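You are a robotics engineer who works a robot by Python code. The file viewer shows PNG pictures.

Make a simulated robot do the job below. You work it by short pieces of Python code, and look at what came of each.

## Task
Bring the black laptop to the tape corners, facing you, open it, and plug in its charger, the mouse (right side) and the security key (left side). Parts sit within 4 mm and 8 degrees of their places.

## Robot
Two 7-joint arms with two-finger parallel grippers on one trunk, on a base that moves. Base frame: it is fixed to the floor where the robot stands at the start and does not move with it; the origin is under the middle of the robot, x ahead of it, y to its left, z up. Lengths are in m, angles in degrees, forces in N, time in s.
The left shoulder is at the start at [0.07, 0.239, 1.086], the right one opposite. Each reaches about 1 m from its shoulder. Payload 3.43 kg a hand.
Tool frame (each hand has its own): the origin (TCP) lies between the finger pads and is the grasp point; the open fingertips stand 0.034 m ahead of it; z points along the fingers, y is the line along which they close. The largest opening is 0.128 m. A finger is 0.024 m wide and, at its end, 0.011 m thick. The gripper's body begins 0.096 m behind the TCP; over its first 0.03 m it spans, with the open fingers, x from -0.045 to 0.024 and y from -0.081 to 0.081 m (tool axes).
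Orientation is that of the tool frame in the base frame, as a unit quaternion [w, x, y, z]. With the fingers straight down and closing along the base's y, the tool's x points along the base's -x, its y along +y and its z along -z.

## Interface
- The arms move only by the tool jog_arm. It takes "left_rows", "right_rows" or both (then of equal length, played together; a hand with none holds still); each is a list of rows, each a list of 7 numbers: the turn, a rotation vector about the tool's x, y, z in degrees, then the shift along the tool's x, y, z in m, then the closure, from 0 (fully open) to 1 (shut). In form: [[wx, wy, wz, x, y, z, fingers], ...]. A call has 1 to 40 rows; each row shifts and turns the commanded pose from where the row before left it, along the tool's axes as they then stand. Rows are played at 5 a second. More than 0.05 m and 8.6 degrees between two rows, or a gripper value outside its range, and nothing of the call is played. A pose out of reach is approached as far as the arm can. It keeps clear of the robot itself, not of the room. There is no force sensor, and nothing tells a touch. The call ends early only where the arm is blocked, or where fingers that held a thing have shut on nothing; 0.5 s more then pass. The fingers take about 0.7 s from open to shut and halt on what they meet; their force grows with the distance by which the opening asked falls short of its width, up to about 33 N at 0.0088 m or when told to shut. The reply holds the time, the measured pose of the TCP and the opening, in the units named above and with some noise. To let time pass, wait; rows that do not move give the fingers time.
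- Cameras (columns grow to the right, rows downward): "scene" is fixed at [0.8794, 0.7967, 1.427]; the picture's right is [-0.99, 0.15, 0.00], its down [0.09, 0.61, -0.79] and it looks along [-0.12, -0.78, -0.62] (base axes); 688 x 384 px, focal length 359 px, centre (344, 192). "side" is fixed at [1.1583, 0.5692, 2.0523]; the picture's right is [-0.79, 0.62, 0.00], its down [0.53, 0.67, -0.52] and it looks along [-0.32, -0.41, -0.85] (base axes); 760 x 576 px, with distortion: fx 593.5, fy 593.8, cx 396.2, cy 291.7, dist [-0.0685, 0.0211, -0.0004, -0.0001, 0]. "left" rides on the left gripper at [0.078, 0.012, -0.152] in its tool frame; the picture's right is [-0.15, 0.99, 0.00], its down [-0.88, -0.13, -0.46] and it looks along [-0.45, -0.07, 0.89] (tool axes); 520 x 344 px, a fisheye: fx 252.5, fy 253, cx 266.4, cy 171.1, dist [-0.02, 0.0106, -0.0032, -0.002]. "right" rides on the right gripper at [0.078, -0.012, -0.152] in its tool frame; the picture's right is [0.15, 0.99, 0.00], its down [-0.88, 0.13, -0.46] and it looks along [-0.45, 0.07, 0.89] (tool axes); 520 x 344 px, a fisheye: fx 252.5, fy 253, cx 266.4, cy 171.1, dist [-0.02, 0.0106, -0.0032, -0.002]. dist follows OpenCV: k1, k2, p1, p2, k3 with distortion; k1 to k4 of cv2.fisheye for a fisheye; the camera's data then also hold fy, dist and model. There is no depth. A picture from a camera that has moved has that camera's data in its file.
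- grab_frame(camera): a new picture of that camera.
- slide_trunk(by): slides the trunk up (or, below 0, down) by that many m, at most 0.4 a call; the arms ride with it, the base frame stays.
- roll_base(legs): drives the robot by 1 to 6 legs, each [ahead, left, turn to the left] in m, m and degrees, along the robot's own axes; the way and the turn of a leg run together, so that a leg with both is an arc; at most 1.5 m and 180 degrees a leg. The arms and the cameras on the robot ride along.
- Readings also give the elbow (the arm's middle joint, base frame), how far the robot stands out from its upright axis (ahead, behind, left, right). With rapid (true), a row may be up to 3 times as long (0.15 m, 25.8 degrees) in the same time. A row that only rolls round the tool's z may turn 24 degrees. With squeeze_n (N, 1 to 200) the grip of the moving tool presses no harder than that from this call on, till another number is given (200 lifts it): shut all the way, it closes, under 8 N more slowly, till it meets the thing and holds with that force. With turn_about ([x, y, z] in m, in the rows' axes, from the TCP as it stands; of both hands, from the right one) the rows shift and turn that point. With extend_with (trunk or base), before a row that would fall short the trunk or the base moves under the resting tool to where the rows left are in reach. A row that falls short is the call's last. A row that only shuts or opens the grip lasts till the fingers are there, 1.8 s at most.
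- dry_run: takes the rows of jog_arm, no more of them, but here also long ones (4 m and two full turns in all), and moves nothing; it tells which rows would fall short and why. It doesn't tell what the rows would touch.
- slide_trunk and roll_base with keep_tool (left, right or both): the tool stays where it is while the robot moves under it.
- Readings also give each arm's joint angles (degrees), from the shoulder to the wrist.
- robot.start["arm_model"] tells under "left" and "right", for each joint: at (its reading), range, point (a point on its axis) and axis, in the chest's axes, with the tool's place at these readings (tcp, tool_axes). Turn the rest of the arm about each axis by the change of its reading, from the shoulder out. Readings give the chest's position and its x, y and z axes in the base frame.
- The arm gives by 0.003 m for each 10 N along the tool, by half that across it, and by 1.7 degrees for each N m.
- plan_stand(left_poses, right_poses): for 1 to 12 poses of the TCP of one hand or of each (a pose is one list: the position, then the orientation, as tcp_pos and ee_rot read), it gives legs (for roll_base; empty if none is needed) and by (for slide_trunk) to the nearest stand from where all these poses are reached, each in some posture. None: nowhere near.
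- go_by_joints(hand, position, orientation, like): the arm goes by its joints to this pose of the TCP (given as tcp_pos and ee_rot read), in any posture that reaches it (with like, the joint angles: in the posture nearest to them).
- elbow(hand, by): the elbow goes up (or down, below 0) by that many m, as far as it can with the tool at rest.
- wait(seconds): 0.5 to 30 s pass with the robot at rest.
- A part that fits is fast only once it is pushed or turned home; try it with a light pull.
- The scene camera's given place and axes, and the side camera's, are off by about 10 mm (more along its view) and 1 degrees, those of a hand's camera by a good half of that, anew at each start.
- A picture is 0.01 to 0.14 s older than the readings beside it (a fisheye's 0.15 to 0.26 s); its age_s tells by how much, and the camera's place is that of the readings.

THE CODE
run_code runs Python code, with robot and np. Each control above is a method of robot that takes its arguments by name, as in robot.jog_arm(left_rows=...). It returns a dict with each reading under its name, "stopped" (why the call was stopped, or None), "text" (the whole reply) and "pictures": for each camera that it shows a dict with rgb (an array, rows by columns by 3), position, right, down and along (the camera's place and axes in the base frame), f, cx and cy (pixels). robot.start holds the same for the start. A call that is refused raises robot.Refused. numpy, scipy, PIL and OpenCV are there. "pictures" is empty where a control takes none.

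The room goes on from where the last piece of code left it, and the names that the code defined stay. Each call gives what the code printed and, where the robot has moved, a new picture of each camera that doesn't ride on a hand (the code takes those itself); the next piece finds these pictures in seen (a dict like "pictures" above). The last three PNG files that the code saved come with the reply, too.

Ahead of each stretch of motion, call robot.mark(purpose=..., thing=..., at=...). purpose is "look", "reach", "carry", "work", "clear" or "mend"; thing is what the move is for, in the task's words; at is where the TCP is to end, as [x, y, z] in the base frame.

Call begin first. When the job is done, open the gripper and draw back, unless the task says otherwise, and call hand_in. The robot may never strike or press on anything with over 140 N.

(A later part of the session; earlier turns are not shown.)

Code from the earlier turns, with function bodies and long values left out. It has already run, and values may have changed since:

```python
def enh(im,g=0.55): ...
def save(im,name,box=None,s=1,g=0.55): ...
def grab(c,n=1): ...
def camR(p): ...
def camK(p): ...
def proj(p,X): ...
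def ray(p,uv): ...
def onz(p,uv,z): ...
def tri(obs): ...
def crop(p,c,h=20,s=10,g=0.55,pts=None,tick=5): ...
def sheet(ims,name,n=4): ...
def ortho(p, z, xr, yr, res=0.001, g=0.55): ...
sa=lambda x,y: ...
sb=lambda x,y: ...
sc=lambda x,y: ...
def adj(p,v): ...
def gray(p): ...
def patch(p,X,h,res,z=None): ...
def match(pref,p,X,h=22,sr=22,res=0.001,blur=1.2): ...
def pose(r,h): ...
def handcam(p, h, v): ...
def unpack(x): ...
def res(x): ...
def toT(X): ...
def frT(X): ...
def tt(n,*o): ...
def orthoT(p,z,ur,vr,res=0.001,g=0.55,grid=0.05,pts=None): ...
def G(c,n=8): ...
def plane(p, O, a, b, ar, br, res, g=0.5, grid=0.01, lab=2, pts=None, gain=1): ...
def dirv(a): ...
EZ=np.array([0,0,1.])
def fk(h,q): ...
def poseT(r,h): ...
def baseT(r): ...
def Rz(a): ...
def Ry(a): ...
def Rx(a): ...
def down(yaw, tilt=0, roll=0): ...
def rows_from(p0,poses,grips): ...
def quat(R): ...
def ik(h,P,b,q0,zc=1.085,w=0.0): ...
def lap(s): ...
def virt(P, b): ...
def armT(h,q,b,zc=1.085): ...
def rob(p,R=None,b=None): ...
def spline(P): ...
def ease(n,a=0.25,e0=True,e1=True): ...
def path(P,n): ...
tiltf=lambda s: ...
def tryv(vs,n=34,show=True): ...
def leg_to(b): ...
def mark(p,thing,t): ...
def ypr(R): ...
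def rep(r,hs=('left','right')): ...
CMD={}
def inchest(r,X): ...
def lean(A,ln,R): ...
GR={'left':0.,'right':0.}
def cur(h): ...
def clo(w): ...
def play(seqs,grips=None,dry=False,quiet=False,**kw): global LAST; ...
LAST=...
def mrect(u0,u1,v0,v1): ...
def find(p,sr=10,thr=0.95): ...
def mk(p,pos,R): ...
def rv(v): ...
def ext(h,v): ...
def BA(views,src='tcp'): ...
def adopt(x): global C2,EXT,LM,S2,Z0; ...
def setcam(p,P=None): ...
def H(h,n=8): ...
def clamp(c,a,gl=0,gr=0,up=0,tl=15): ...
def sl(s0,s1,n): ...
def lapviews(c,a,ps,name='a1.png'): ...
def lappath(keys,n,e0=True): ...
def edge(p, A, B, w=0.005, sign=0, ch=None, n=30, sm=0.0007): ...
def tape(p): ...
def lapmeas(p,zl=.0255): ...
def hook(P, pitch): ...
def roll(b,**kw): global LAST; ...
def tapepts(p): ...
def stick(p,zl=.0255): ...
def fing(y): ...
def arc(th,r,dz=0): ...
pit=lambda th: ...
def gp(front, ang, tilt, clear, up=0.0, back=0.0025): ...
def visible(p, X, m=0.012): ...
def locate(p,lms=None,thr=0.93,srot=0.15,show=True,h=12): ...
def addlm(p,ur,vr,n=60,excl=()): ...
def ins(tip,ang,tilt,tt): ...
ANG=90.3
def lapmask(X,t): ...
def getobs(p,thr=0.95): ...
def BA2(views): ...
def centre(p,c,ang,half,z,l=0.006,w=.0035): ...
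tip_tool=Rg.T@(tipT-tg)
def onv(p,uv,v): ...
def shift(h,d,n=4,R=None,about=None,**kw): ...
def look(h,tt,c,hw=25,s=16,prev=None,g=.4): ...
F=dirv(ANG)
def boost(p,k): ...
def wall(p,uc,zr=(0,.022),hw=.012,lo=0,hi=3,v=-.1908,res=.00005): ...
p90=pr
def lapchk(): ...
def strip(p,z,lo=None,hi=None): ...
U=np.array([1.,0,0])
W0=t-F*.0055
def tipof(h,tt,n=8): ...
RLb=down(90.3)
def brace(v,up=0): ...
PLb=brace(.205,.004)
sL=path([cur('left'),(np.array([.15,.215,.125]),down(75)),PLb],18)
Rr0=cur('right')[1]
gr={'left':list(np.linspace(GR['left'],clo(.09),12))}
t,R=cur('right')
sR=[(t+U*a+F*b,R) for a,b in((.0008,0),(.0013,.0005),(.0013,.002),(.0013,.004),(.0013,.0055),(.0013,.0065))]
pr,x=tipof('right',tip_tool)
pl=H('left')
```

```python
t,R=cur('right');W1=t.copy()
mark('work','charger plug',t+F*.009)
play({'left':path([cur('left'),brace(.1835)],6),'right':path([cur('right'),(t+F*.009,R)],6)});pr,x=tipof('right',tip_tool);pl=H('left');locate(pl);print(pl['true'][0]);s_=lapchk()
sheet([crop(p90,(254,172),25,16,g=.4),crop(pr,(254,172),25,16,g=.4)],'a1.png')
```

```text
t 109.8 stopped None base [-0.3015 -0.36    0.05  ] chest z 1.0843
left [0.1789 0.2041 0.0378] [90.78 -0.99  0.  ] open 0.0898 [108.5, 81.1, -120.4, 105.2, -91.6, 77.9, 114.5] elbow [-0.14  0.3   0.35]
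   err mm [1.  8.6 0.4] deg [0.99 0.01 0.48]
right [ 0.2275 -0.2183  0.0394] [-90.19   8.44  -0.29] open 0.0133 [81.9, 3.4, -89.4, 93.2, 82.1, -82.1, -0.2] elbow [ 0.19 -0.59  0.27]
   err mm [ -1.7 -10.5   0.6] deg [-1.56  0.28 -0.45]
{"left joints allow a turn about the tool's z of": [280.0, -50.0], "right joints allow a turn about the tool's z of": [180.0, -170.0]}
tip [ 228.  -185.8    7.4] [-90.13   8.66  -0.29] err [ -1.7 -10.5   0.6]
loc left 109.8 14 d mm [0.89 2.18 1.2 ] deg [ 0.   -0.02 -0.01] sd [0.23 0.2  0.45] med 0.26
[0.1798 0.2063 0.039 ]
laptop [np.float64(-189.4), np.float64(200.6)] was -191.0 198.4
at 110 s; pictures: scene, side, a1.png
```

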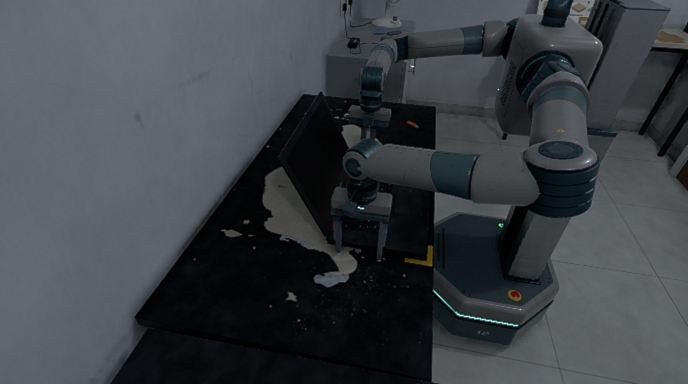

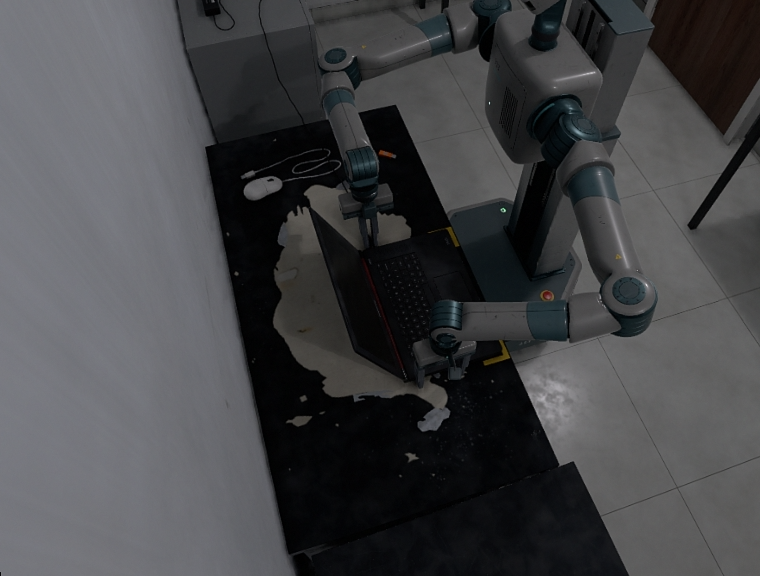

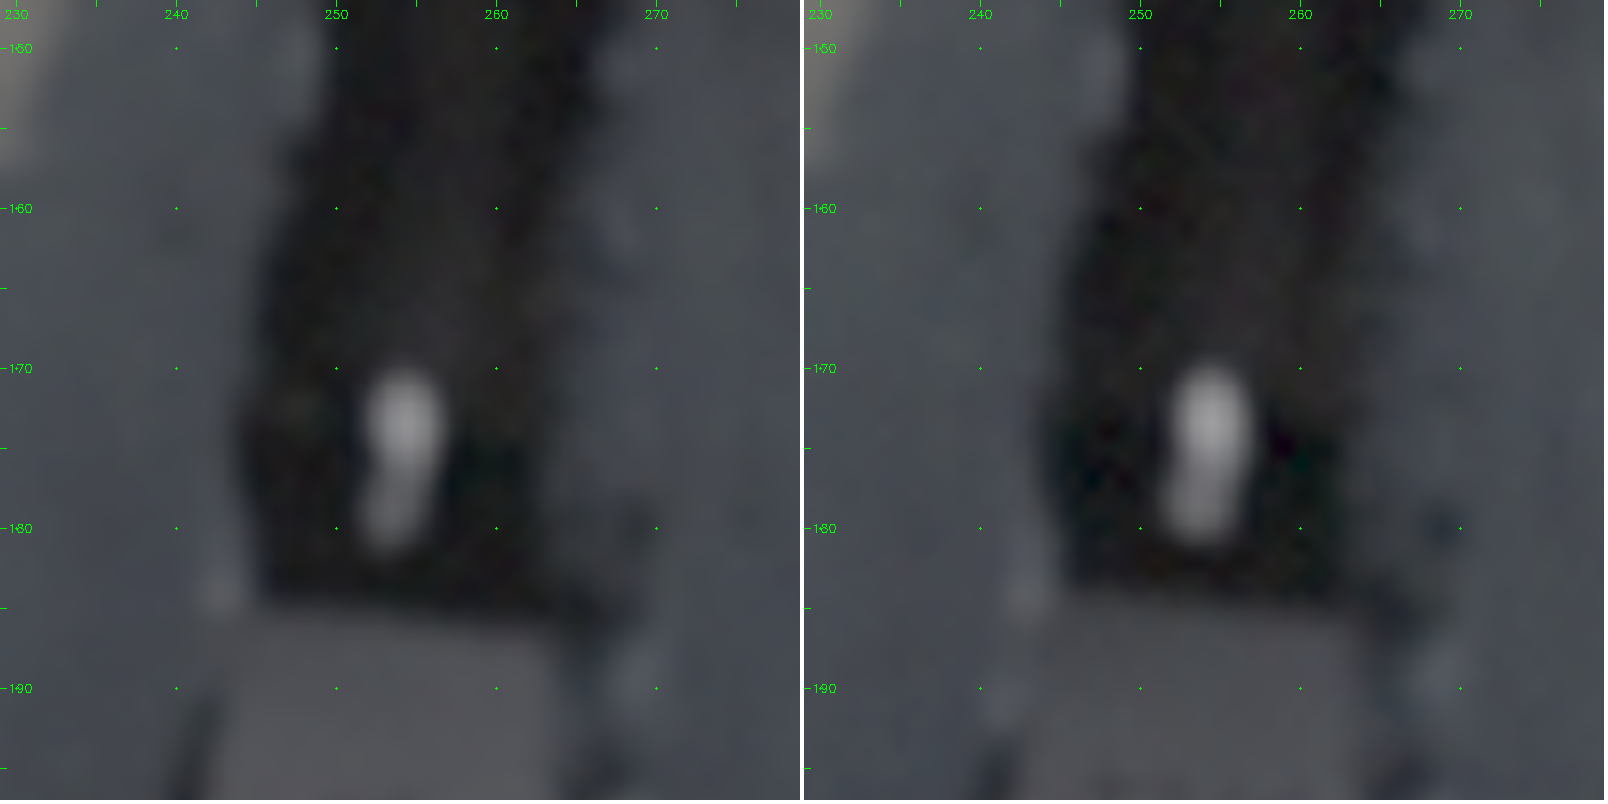

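```python
R10=cur('right')[1]
tip2=tip_tool+R10.T@np.array([0,-.0029,.0015])
def PT(x,tilt,yaw=0): 
    R=down(ANG+180+yaw,tilt);return np.array(x)-R@tip2,R
X1=W1+R10@tip2   # commanded tip for a light touch at (228.0, z_est 7.7)
print('flat contact tip2 ~',np.array([228,-185.9-2.9,7.7+1.5]),X1)
mark('mend','charger plug',PT(X1,1)[0])
sR=[PT(X1+F*.005,10),PT(X1,10),PT(X1-F*.004,9),PT(X1-F*.005-U*.001-EZ*.0005,5.5),PT(X1-F*.005-U*.001-EZ*.001,2),PT(X1-F*.003-U*.001-EZ*.001,1),PT(X1-F*.001-U*.001-EZ*.001,1),PT(X1+F*.0003-U*.001-EZ*.001,1)]
play({'left':path([cur('left'),brace(.1895)],3),'right':sR});pr,x=tipof('right',tip2)
sheet([crop(p90,(254,172),25,16,g=.4),crop(pr,(254,172),25,16,g=.4)],'a1.png')
```

```text
flat contact tip2 ~ [ 228.  -188.8    9.2] [ 0.2287 -0.186   0.0094]
t 111.7 stopped None base [-0.3015 -0.36    0.05  ] chest z 1.085
left [0.1789 0.2045 0.0376] [90.78 -0.35 -0.1 ] open 0.0897 [108.3, 81.2, -120.2, 105.0, -91.0, 77.7, 114.0] elbow [-0.14  0.3   0.35]
   err mm [1.  3.  0.2] deg [ 0.35 -0.1   0.48]
right [ 0.2268 -0.2125  0.0444] [-89.79   0.73  -0.05] open 0.0133 [84.2, -1.2, -91.2, 88.9, 84.1, -87.9, 0.2] elbow [ 0.19 -0.56  0.29]
   err mm [-1.5 -1.   2.2] deg [-0.27  0.05 -0.09]
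{"left joints allow a turn about the tool's z of": [280.0, -50.0], "right joints allow a turn about the tool's z of": [180.0, -170.0]}
tip [ 226.8 -188.4    9.9] [-89.94   1.04  -0.01] err [-1.5 -1.   2.2]
at 112 s; pictures: scene, side, a1.png
```

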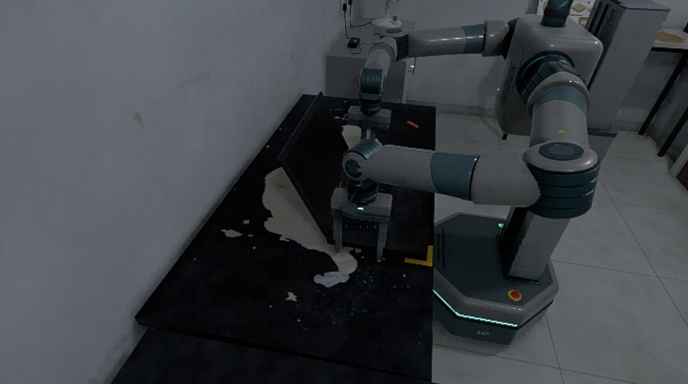

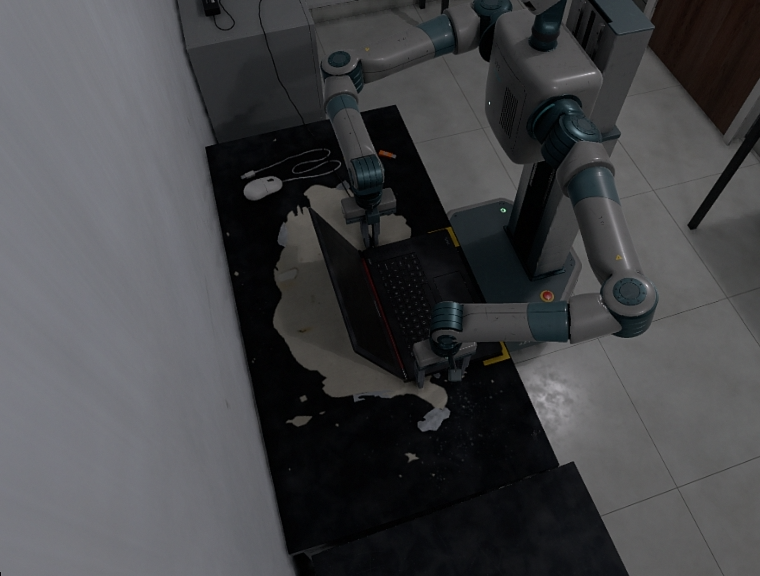

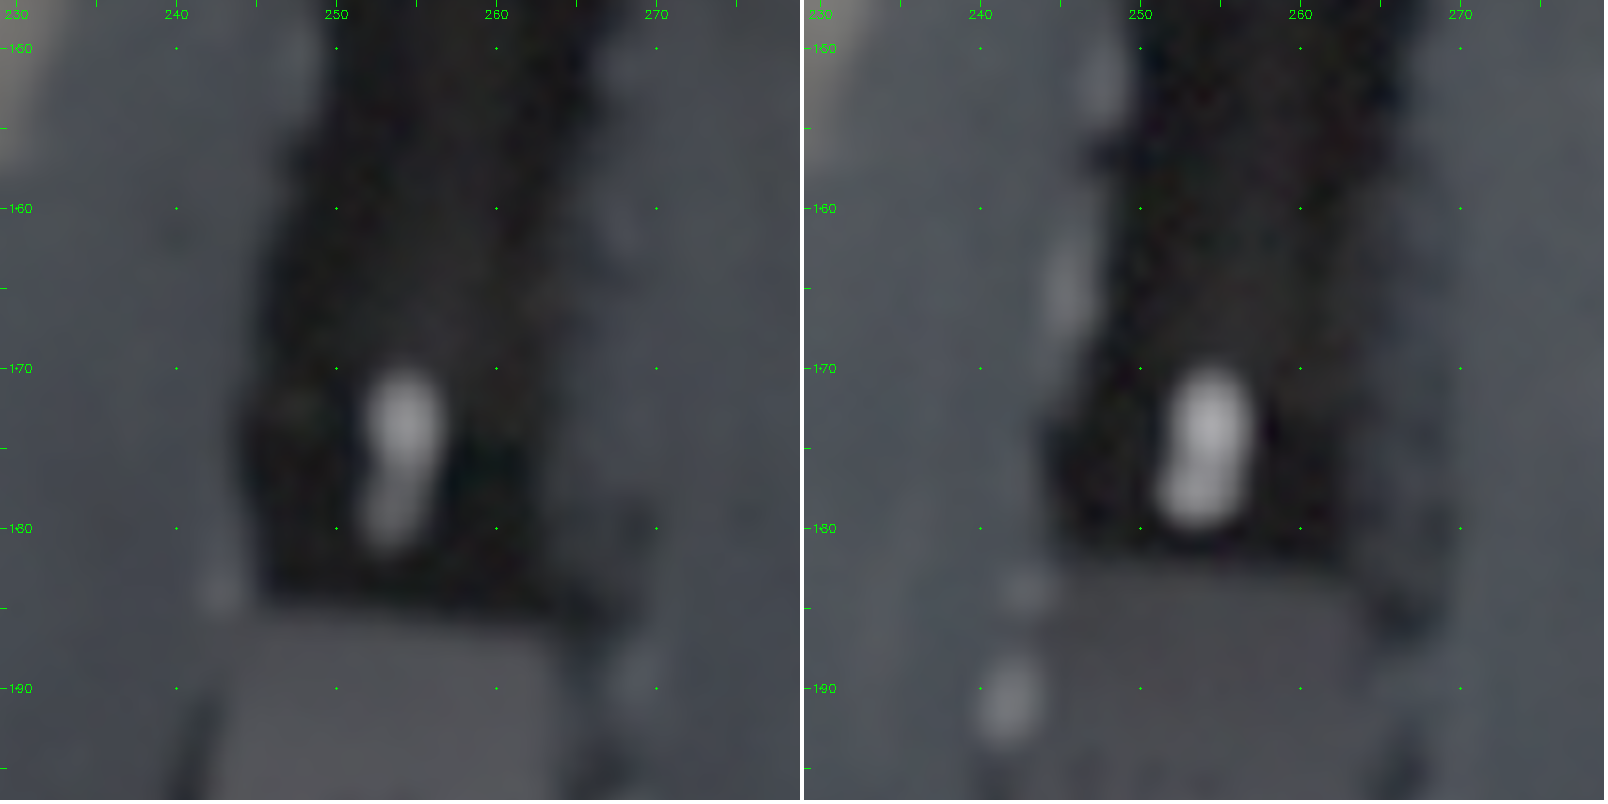

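```python
X2=X1+F*.0003-U*.001-EZ*.001
mark('mend','charger plug',PT(X2+EZ*.003,1)[0]);p111=pr
play({'right':[PT(X2+EZ*.001,1),PT(X2+EZ*.002,1)]},quiet=True);pr,x=tipof('right',tip2)
if x[1]<-.1878:
    play({'right':[PT(X2+EZ*.0028,1),PT(X2+EZ*.0035,1)]},quiet=True);pr,x=tipof('right',tip2)
sheet([crop(p111,(254,172),25,16,g=.4),crop(pr,(254,172),25,16,g=.4)],'a1.png')
```

```text
tip [ 226.8 -188.4    9.8] [-89.98   0.72  -0.04] err [-1.2 -0.8  0.4]
tip [ 227.2 -188.3   10.1] [-89.99   0.51   0.01] err [-1.2 -0.7 -0.9]
at 113 s; pictures: scene, side, a1.png
```

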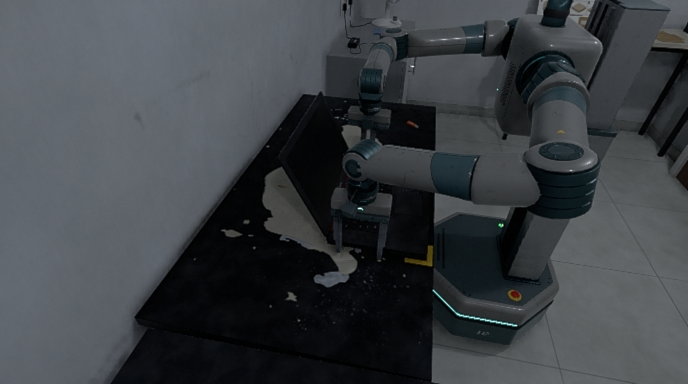

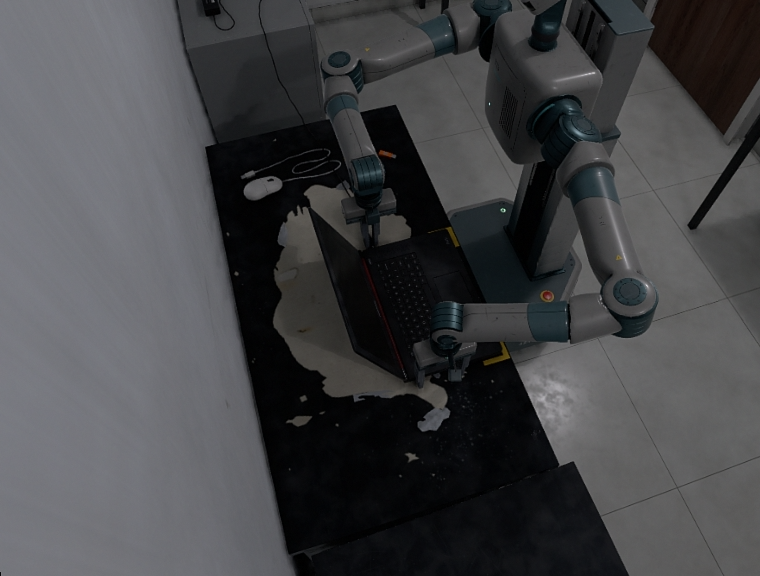

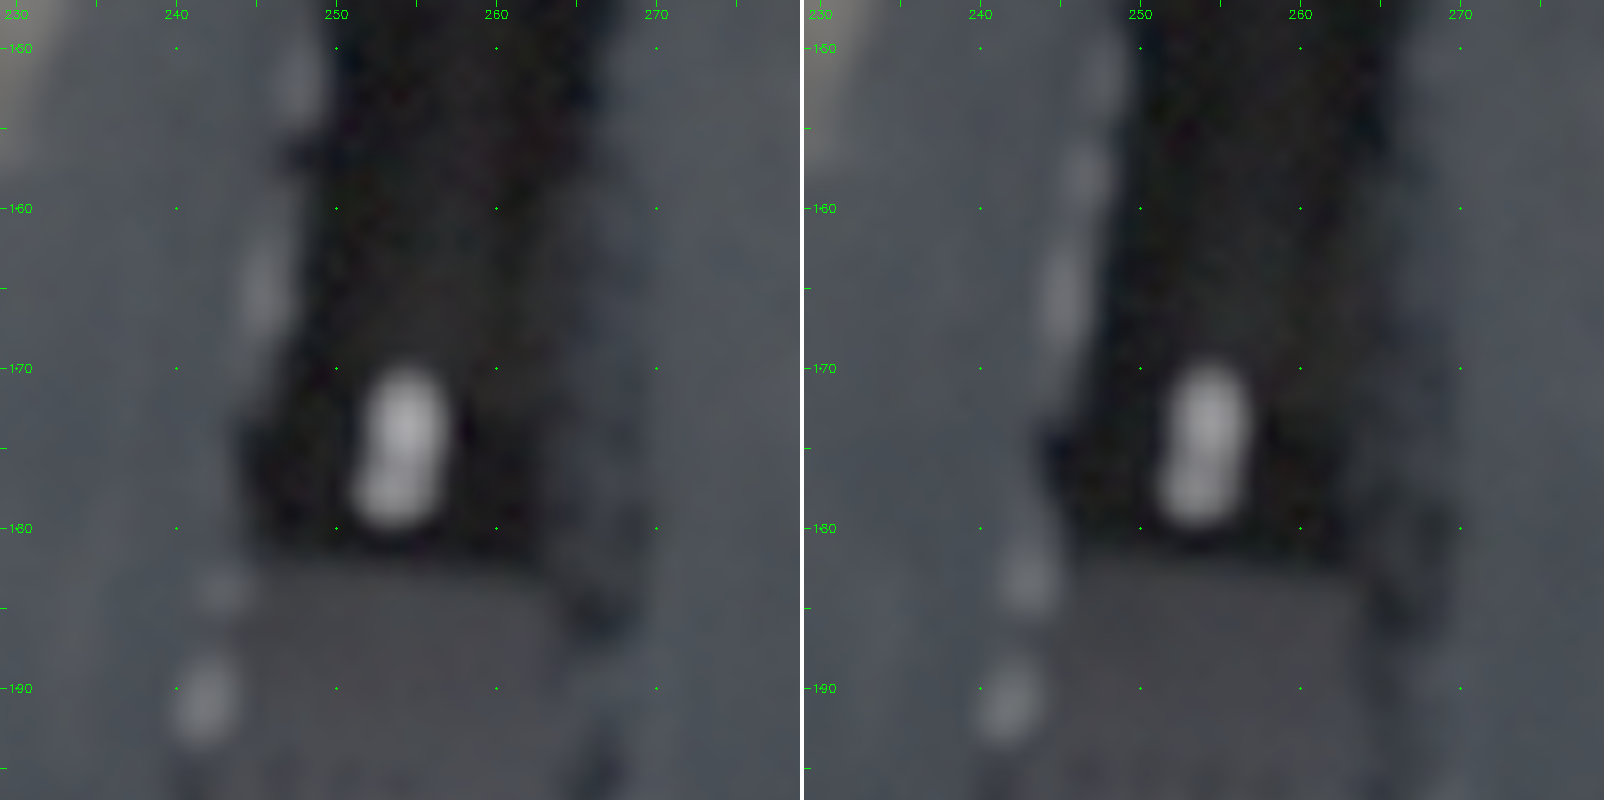

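```python
play({'right':[PT(X2+EZ*.0043,1),PT(X2+EZ*.005,1)]},quiet=True);pr,x=tipof('right',tip2,16)
sheet([crop(p111,(254,172),25,16,g=.4),crop(pr,(254,172),25,16,g=.4)],'a1.png')
```

```text
tip [ 227.  -188.3    9.9] [-89.98   0.58   0.08] err [-1.2 -0.7 -2.4]
at 114 s; pictures: scene, side, a1.png
```

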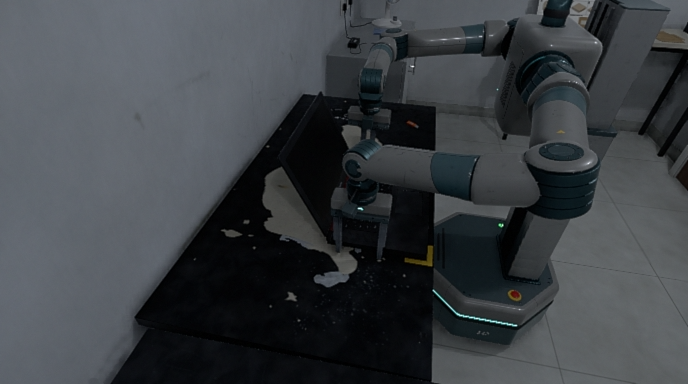

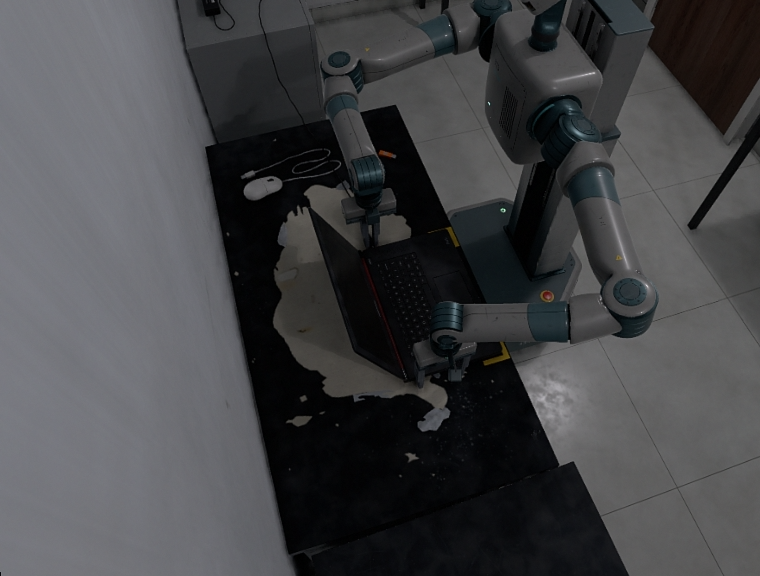

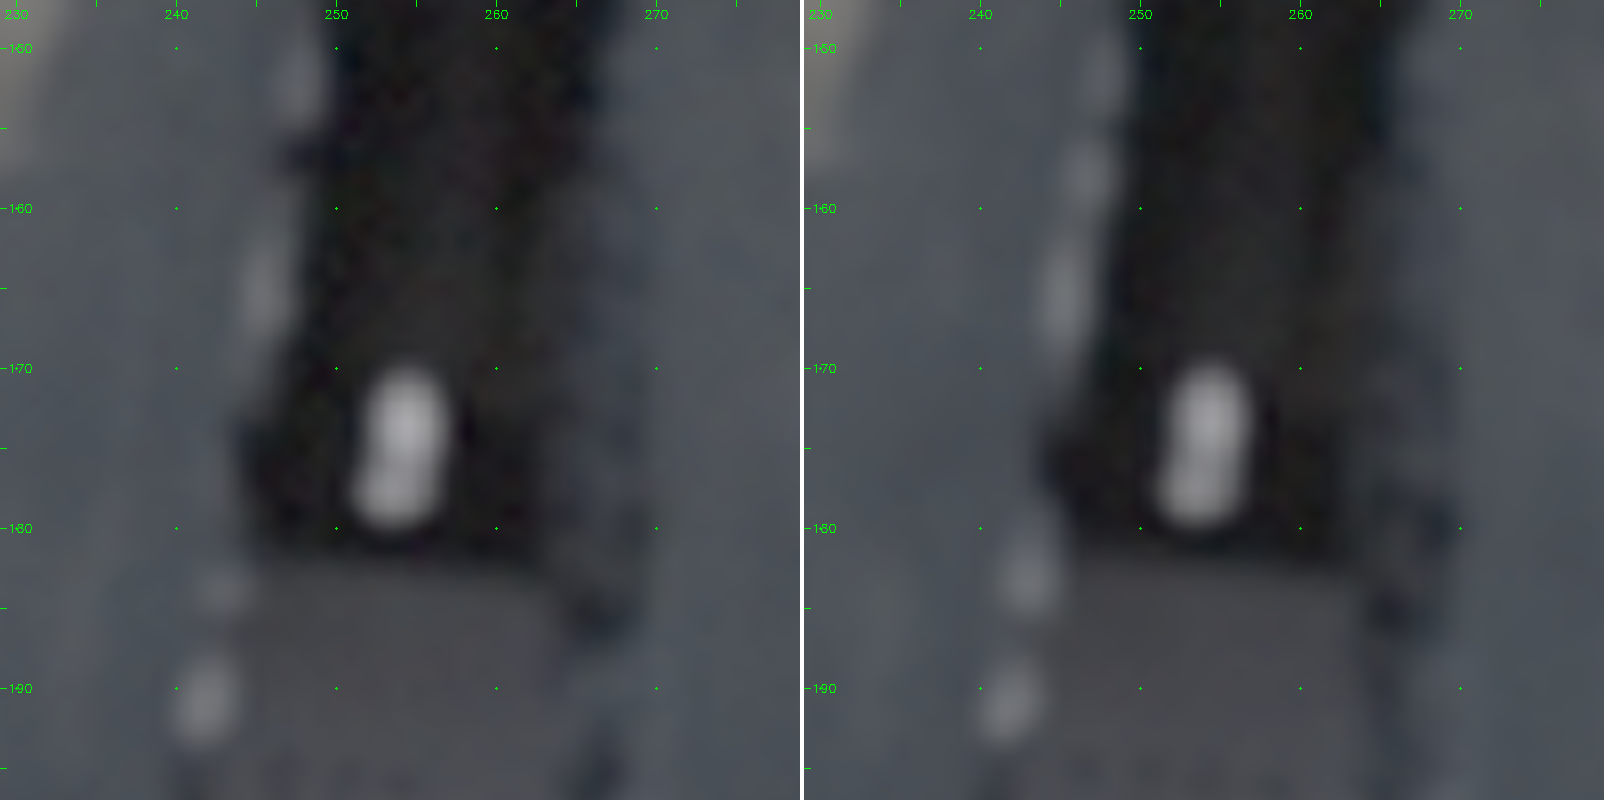

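```python
X3=X2+EZ*.0038+F*.0005
mark('mend','charger plug',PT(X3,10)[0])
play({'right':[PT(X3,a) for a in(2,3.5,5,6)]},quiet=True);pr,x=tipof('right',tip2,16)
play({'right':[PT(X3,a) for a in(7,8.5,9.7,10.3)]});pr,x=tipof('right',tip2,16)
sheet([crop(p111,(254,172),25,16,g=.4),crop(pr,(254,172),25,16,g=.4)],'a1.png')
```

```text
tip [ 227.1 -188.4   10.3] [-89.8    5.34   0.02] err [-0.7 -1.5 -0.9]
t 115.9 stopped None base [-0.3015 -0.36    0.05  ] chest z 1.084
right [ 0.2264 -0.2175  0.0411] [-89.92   9.45   0.3 ] open 0.0132 [81.5, 4.1, -88.9, 94.8, 81.0, -81.7, 0.5] elbow [ 0.19 -0.6   0.27]
   err mm [-1.9 -1.3 -0.3] deg [-0.85 -0.3  -0.27]
{"right joints allow a turn about the tool's z of": [180.0, -170.0]}
tip [ 227.  -188.4   10.6] [-90.01   9.37   0.11] err [-1.9 -1.3 -0.3]
at 116 s; pictures: scene, side, a1.png
```

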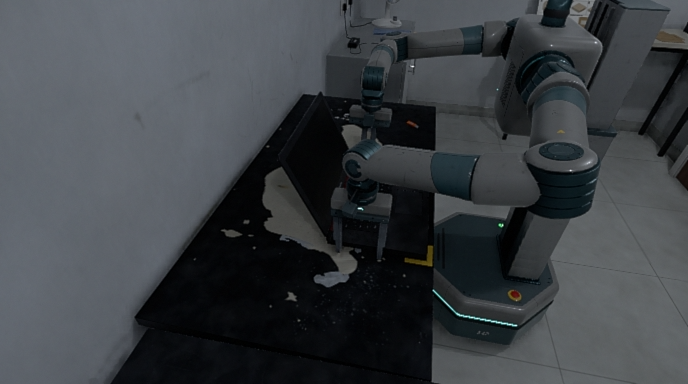

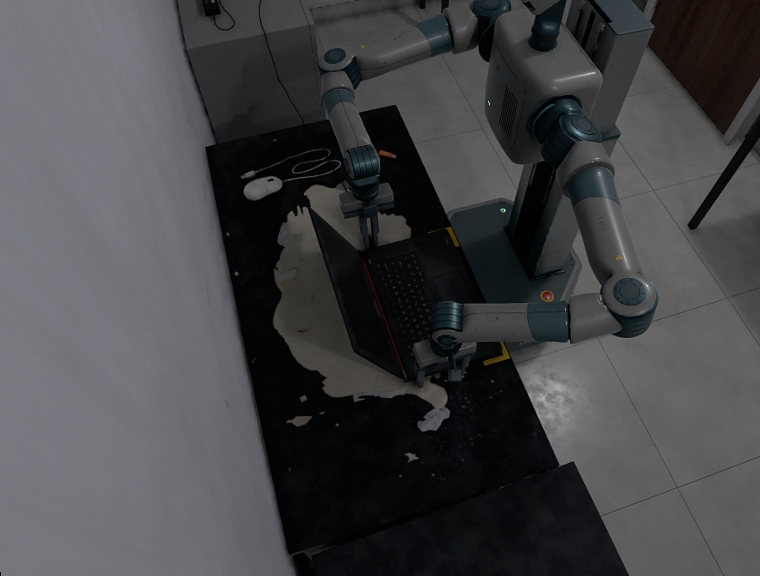

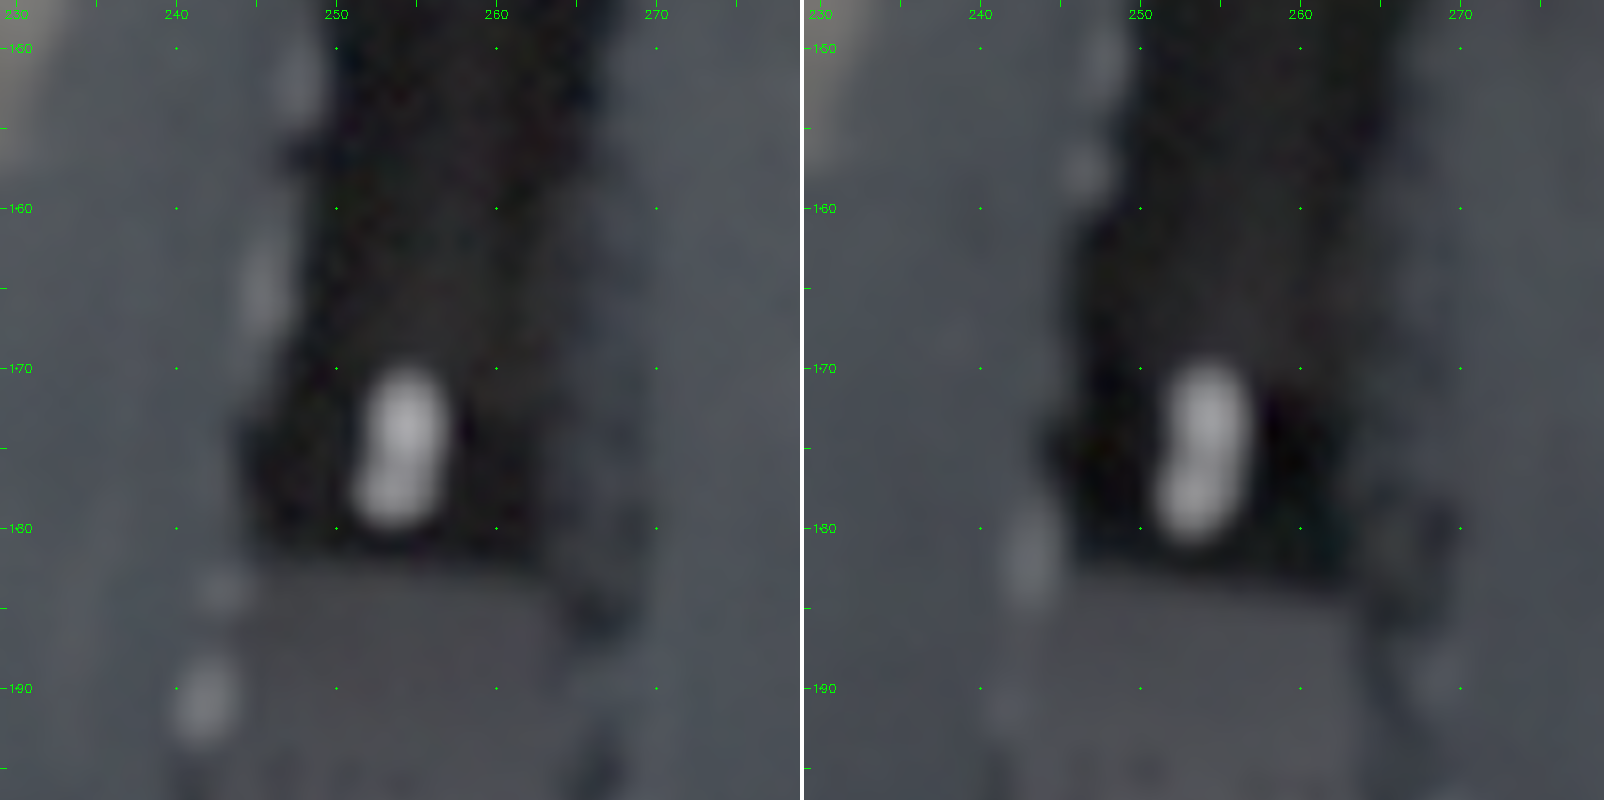

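```python
X4=X3-EZ*.0017
mark('mend','charger plug',PT(X4,10)[0]);p115=pr
for pts in((-.001,-.0022,-.0032),(-.004,-.0048),(-.002,.001,.003,.004),(.005,.006)):
    play({'right':[PT(X4+U*a,9) for a in pts]},quiet=True);pr,x=tipof('right',tip2)
    if x[1]>-.1878: break
print(pts)
sheet([crop(p115,(254,172),25,16,g=.4),crop(pr,(254,172),25,16,g=.4)],'a1.png')
```

```text
tip [ 227.1 -188.4   10.1] [-90.29   8.89   0.19] err [ 1.1 -1.7  1. ]
tip [ 227.1 -188.5   10.3] [-90.17   9.05   0.53] err [ 2.6 -1.7  1. ]
tip [ 227.2 -188.3   10.2] [-89.5    8.85  -0.3 ] err [-5.6 -1.5 -0.3]
tip [ 227.8 -188.4   10. ] [-89.21   8.77  -0.62] err [-7.4 -2.9  0.3]
(0.005, 0.006)
at 119 s; pictures: scene, side, a1.png
```

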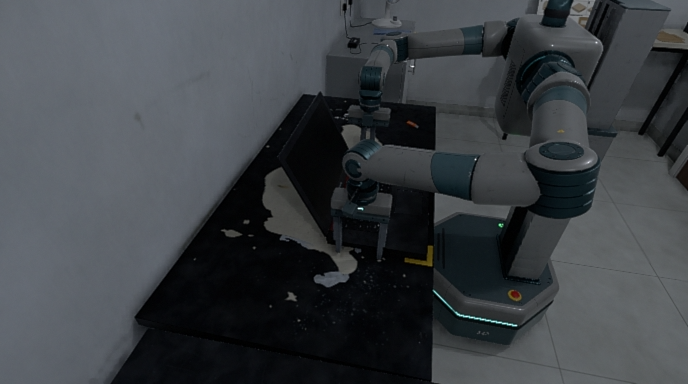

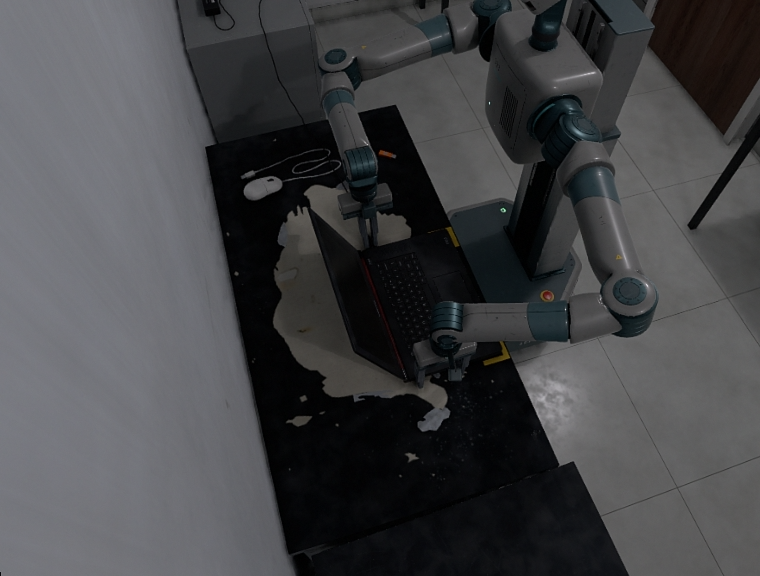

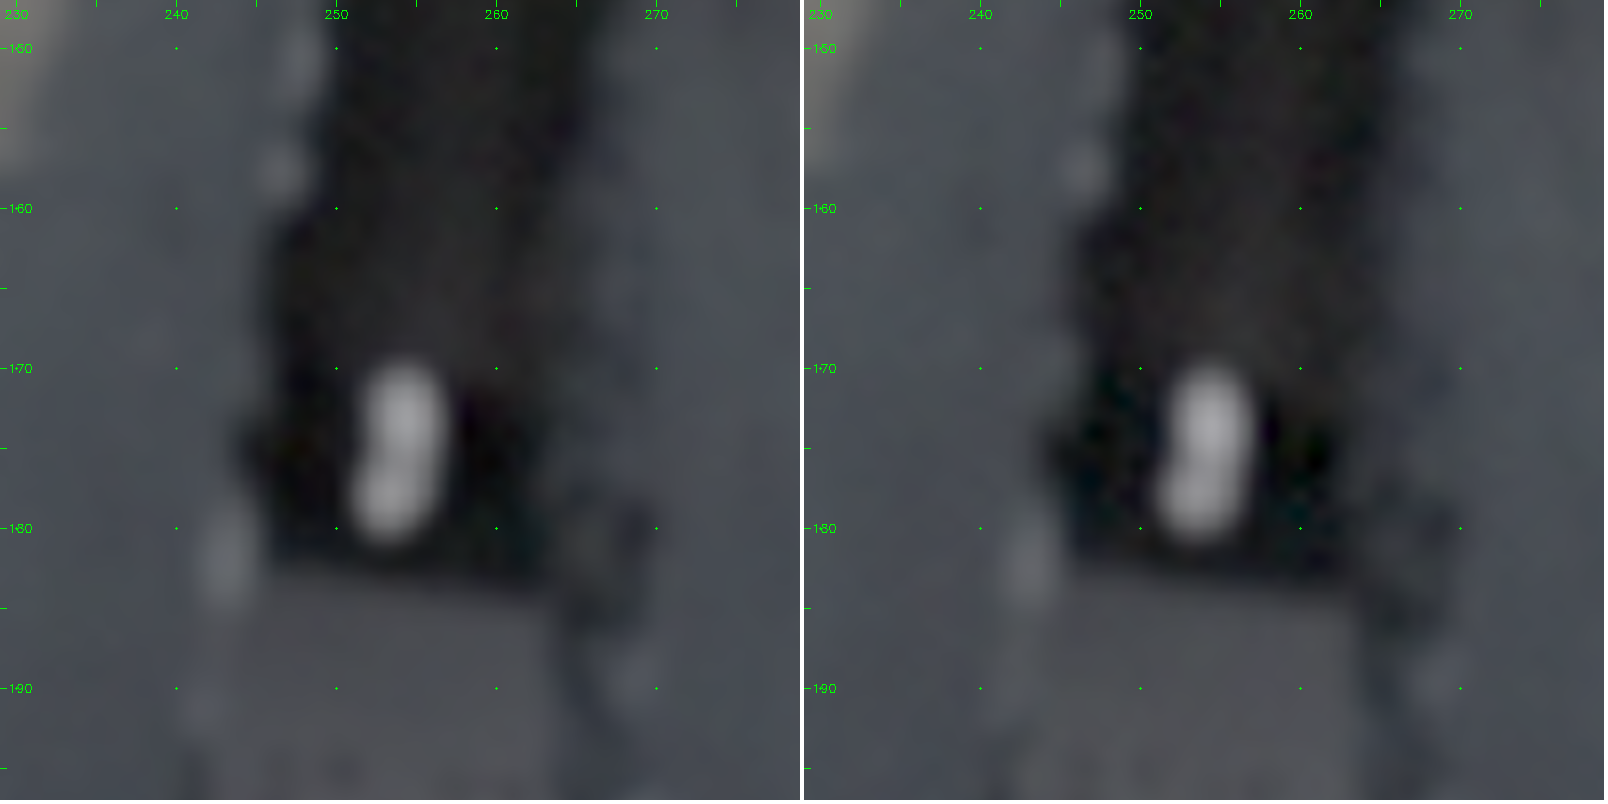

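```python
X5=X4+U*.0002
mark('work','charger plug',PT(X5+F*.012,10)[0])
play({'right':[PT(X5+U*.003,9.3),PT(X5,9.8),PT(X5+F*.0015,10),PT(X5+F*.003,10),PT(X5+F*.004,10)]},quiet=True);pr,x=tipof('right',tip2);s_=lapchk()
sheet([crop(p115,(254,172),25,16,g=.4),crop(pr,(254,172),25,16,g=.4)],'a1.png')
```

```text
tip [ 227.9 -188.4   10.5] [-90.01   9.84  -0.06] err [-0.9 -6.   0.2]
laptop [np.float64(-189.9), np.float64(200.5)] was -191.0 198.4
at 120 s; pictures: scene, side, a1.png
```

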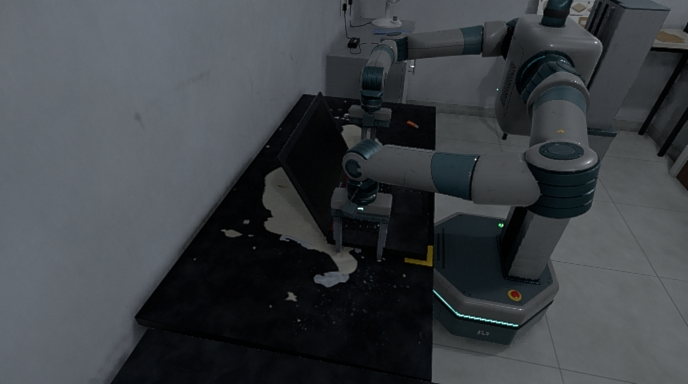

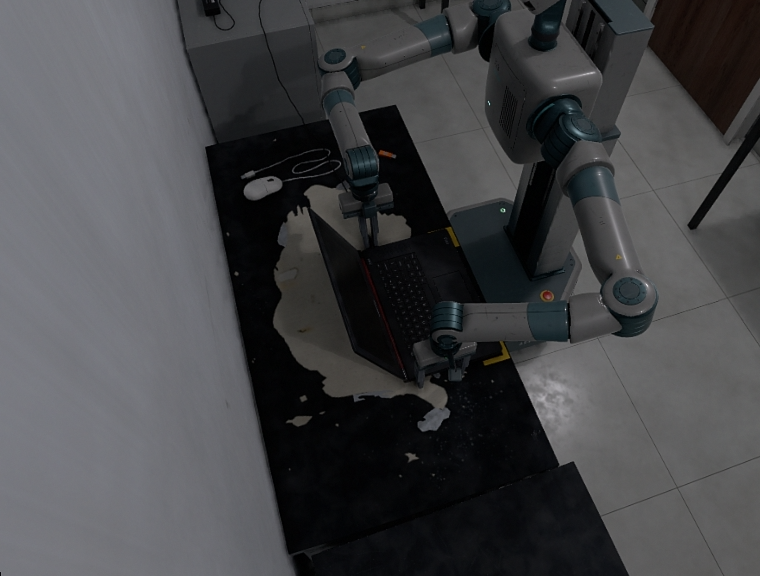

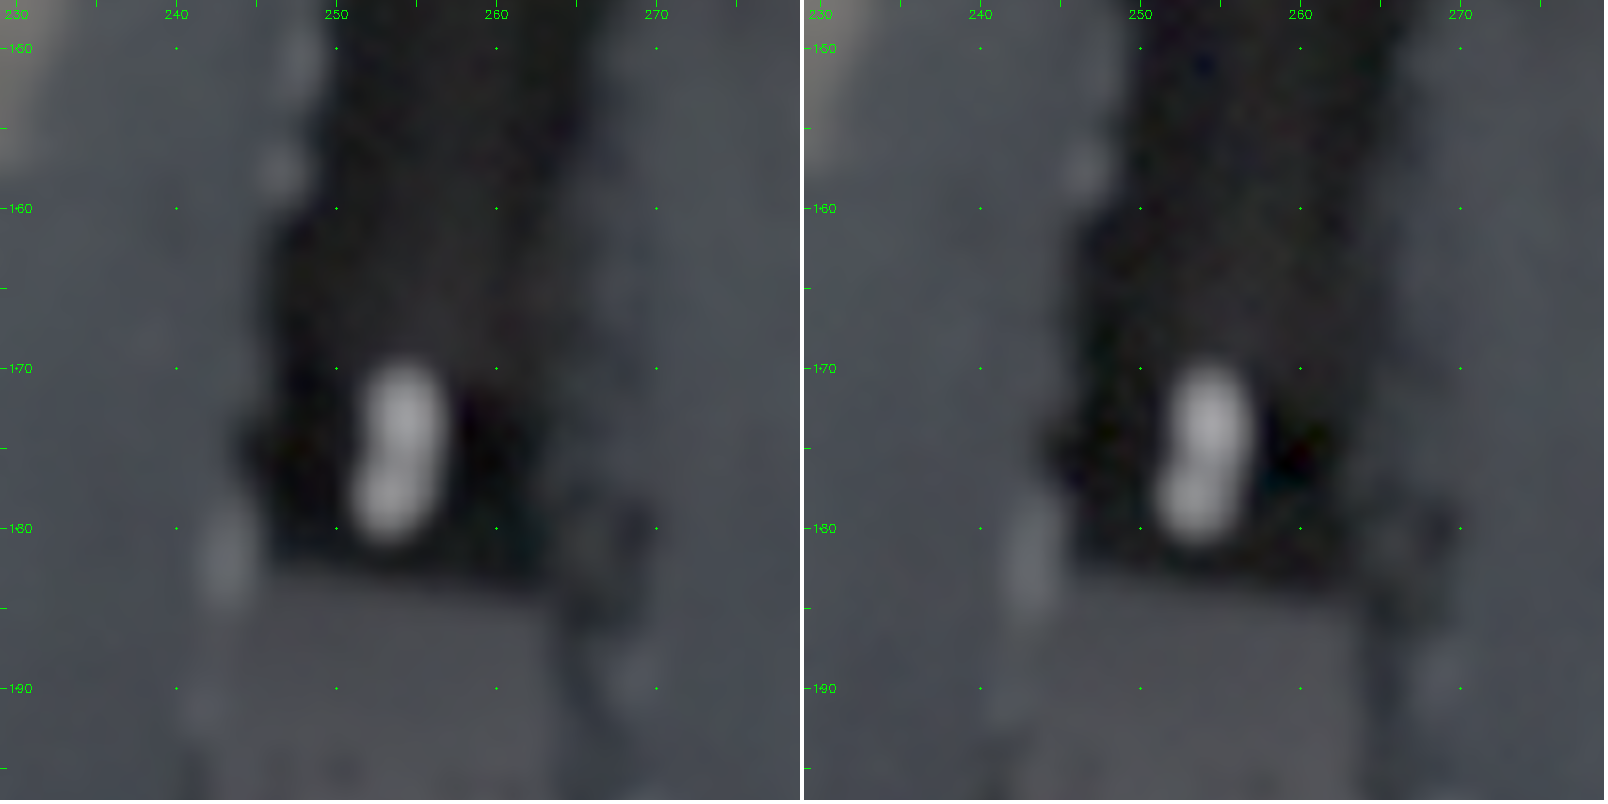

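```python
play({'left':path([cur('left'),brace(.1845)],4),'right':path([cur('right'),PT(X5+F*.009,10)],4)});pr,x=tipof('right',tip2);s_=lapchk()
sheet([crop(p115,(254,172),25,16,g=.4),crop(pr,(254,172),25,16,g=.4)],'a1.png')
```

```text
t 121.3 stopped None base [-0.3015 -0.3597  0.15  ] chest z 1.0854
left [0.1788 0.2041 0.0377] [91.03 -0.57  0.01] open 0.0897 [108.3, 81.1, -120.1, 105.3, -91.3, 77.9, 114.6] elbow [-0.14  0.3   0.35]
   err mm [0.9 7.6 0.3] deg [0.57 0.02 0.73]
right [ 0.228  -0.2085  0.0396] [-89.84   9.32   0.08] open 0.0093 [81.3, 3.0, -88.6, 93.2, 81.2, -81.9, 0.0] elbow [ 0.19 -0.59  0.27]
   err mm [-0.5 -1.5 -0.3] deg [-0.68 -0.08 -0.16]
{"left joints allow a turn about the tool's z of": [280.0, -50.0], "right joints allow a turn about the tool's z of": [180.0, -170.0]}
tip [ 227.9 -179.4    9.8] [-89.95   9.42   0.02] err [-0.5 -1.5 -0.3]
laptop [np.float64(-189.9), np.float64(200.8)] was -191.0 198.4
at 122 s; pictures: scene, side, a1.png
```

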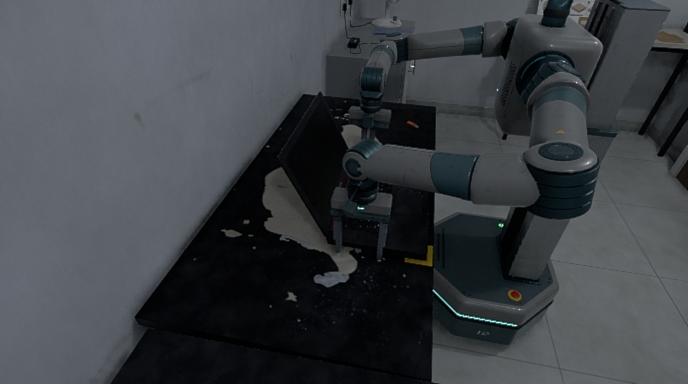

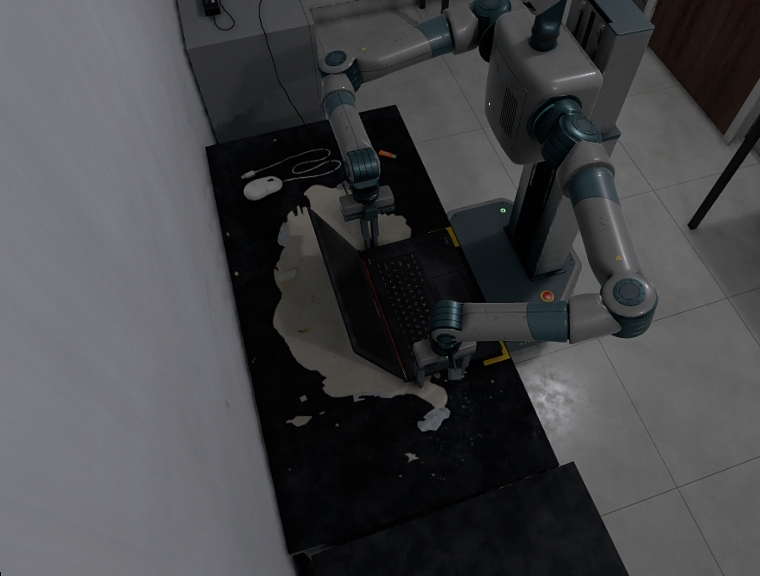

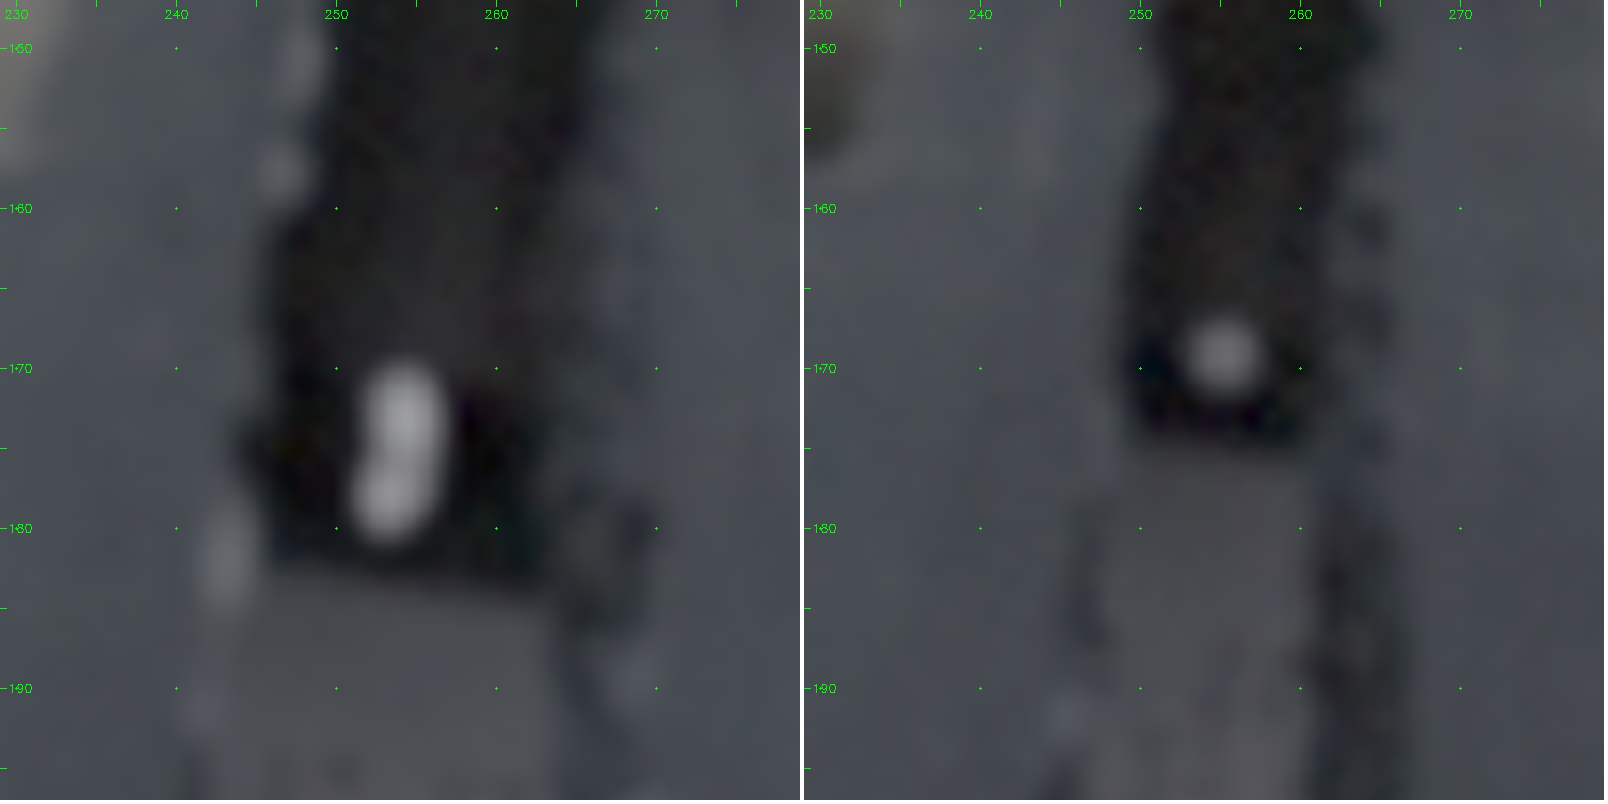

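```python
p121=pr
play({'left':path([cur('left'),brace(.188)],3),'right':path([cur('right'),PT(X5+F*.0125-EZ*.0003,10)],3)});pr,x=tipof('right',tip2);s_=lapchk()
sheet([crop(p121,(256,152),(25,40),11,g=.4),crop(pr,(256,152),(25,40),11,g=.4)],'a1.png')
```

```text
t 122.4 stopped None base [-0.3016 -0.3601  0.05  ] chest z 1.0852
left [0.1788 0.2041 0.0377] [91.03 -0.57  0.01] open 0.0897 [108.2, 81.2, -120.0, 105.2, -91.3, 77.9, 114.4] elbow [-0.14  0.3   0.35]
   err mm [0.9 4.1 0.3] deg [0.57 0.02 0.73]
right [ 0.2279 -0.2078  0.0395] [-89.85   9.39  -0.02] open 0.0093 [81.3, 2.7, -88.6, 92.9, 81.1, -81.9, -0.1] elbow [ 0.19 -0.59  0.27]
   err mm [-0.5 -4.3 -0.1] deg [-0.61  0.01 -0.15]
{"left joints allow a turn about the tool's z of": [280.0, -50.0], "right joints allow a turn about the tool's z of": [180.0, -170.0]}
tip [ 227.9 -178.4    9.9] [-89.96   9.49  -0.01] err [-0.5 -4.3 -0.1]
laptop [np.float64(-189.9), np.float64(200.7)] was -191.0 198.4
at 122 s; pictures: scene, side, a1.png
```

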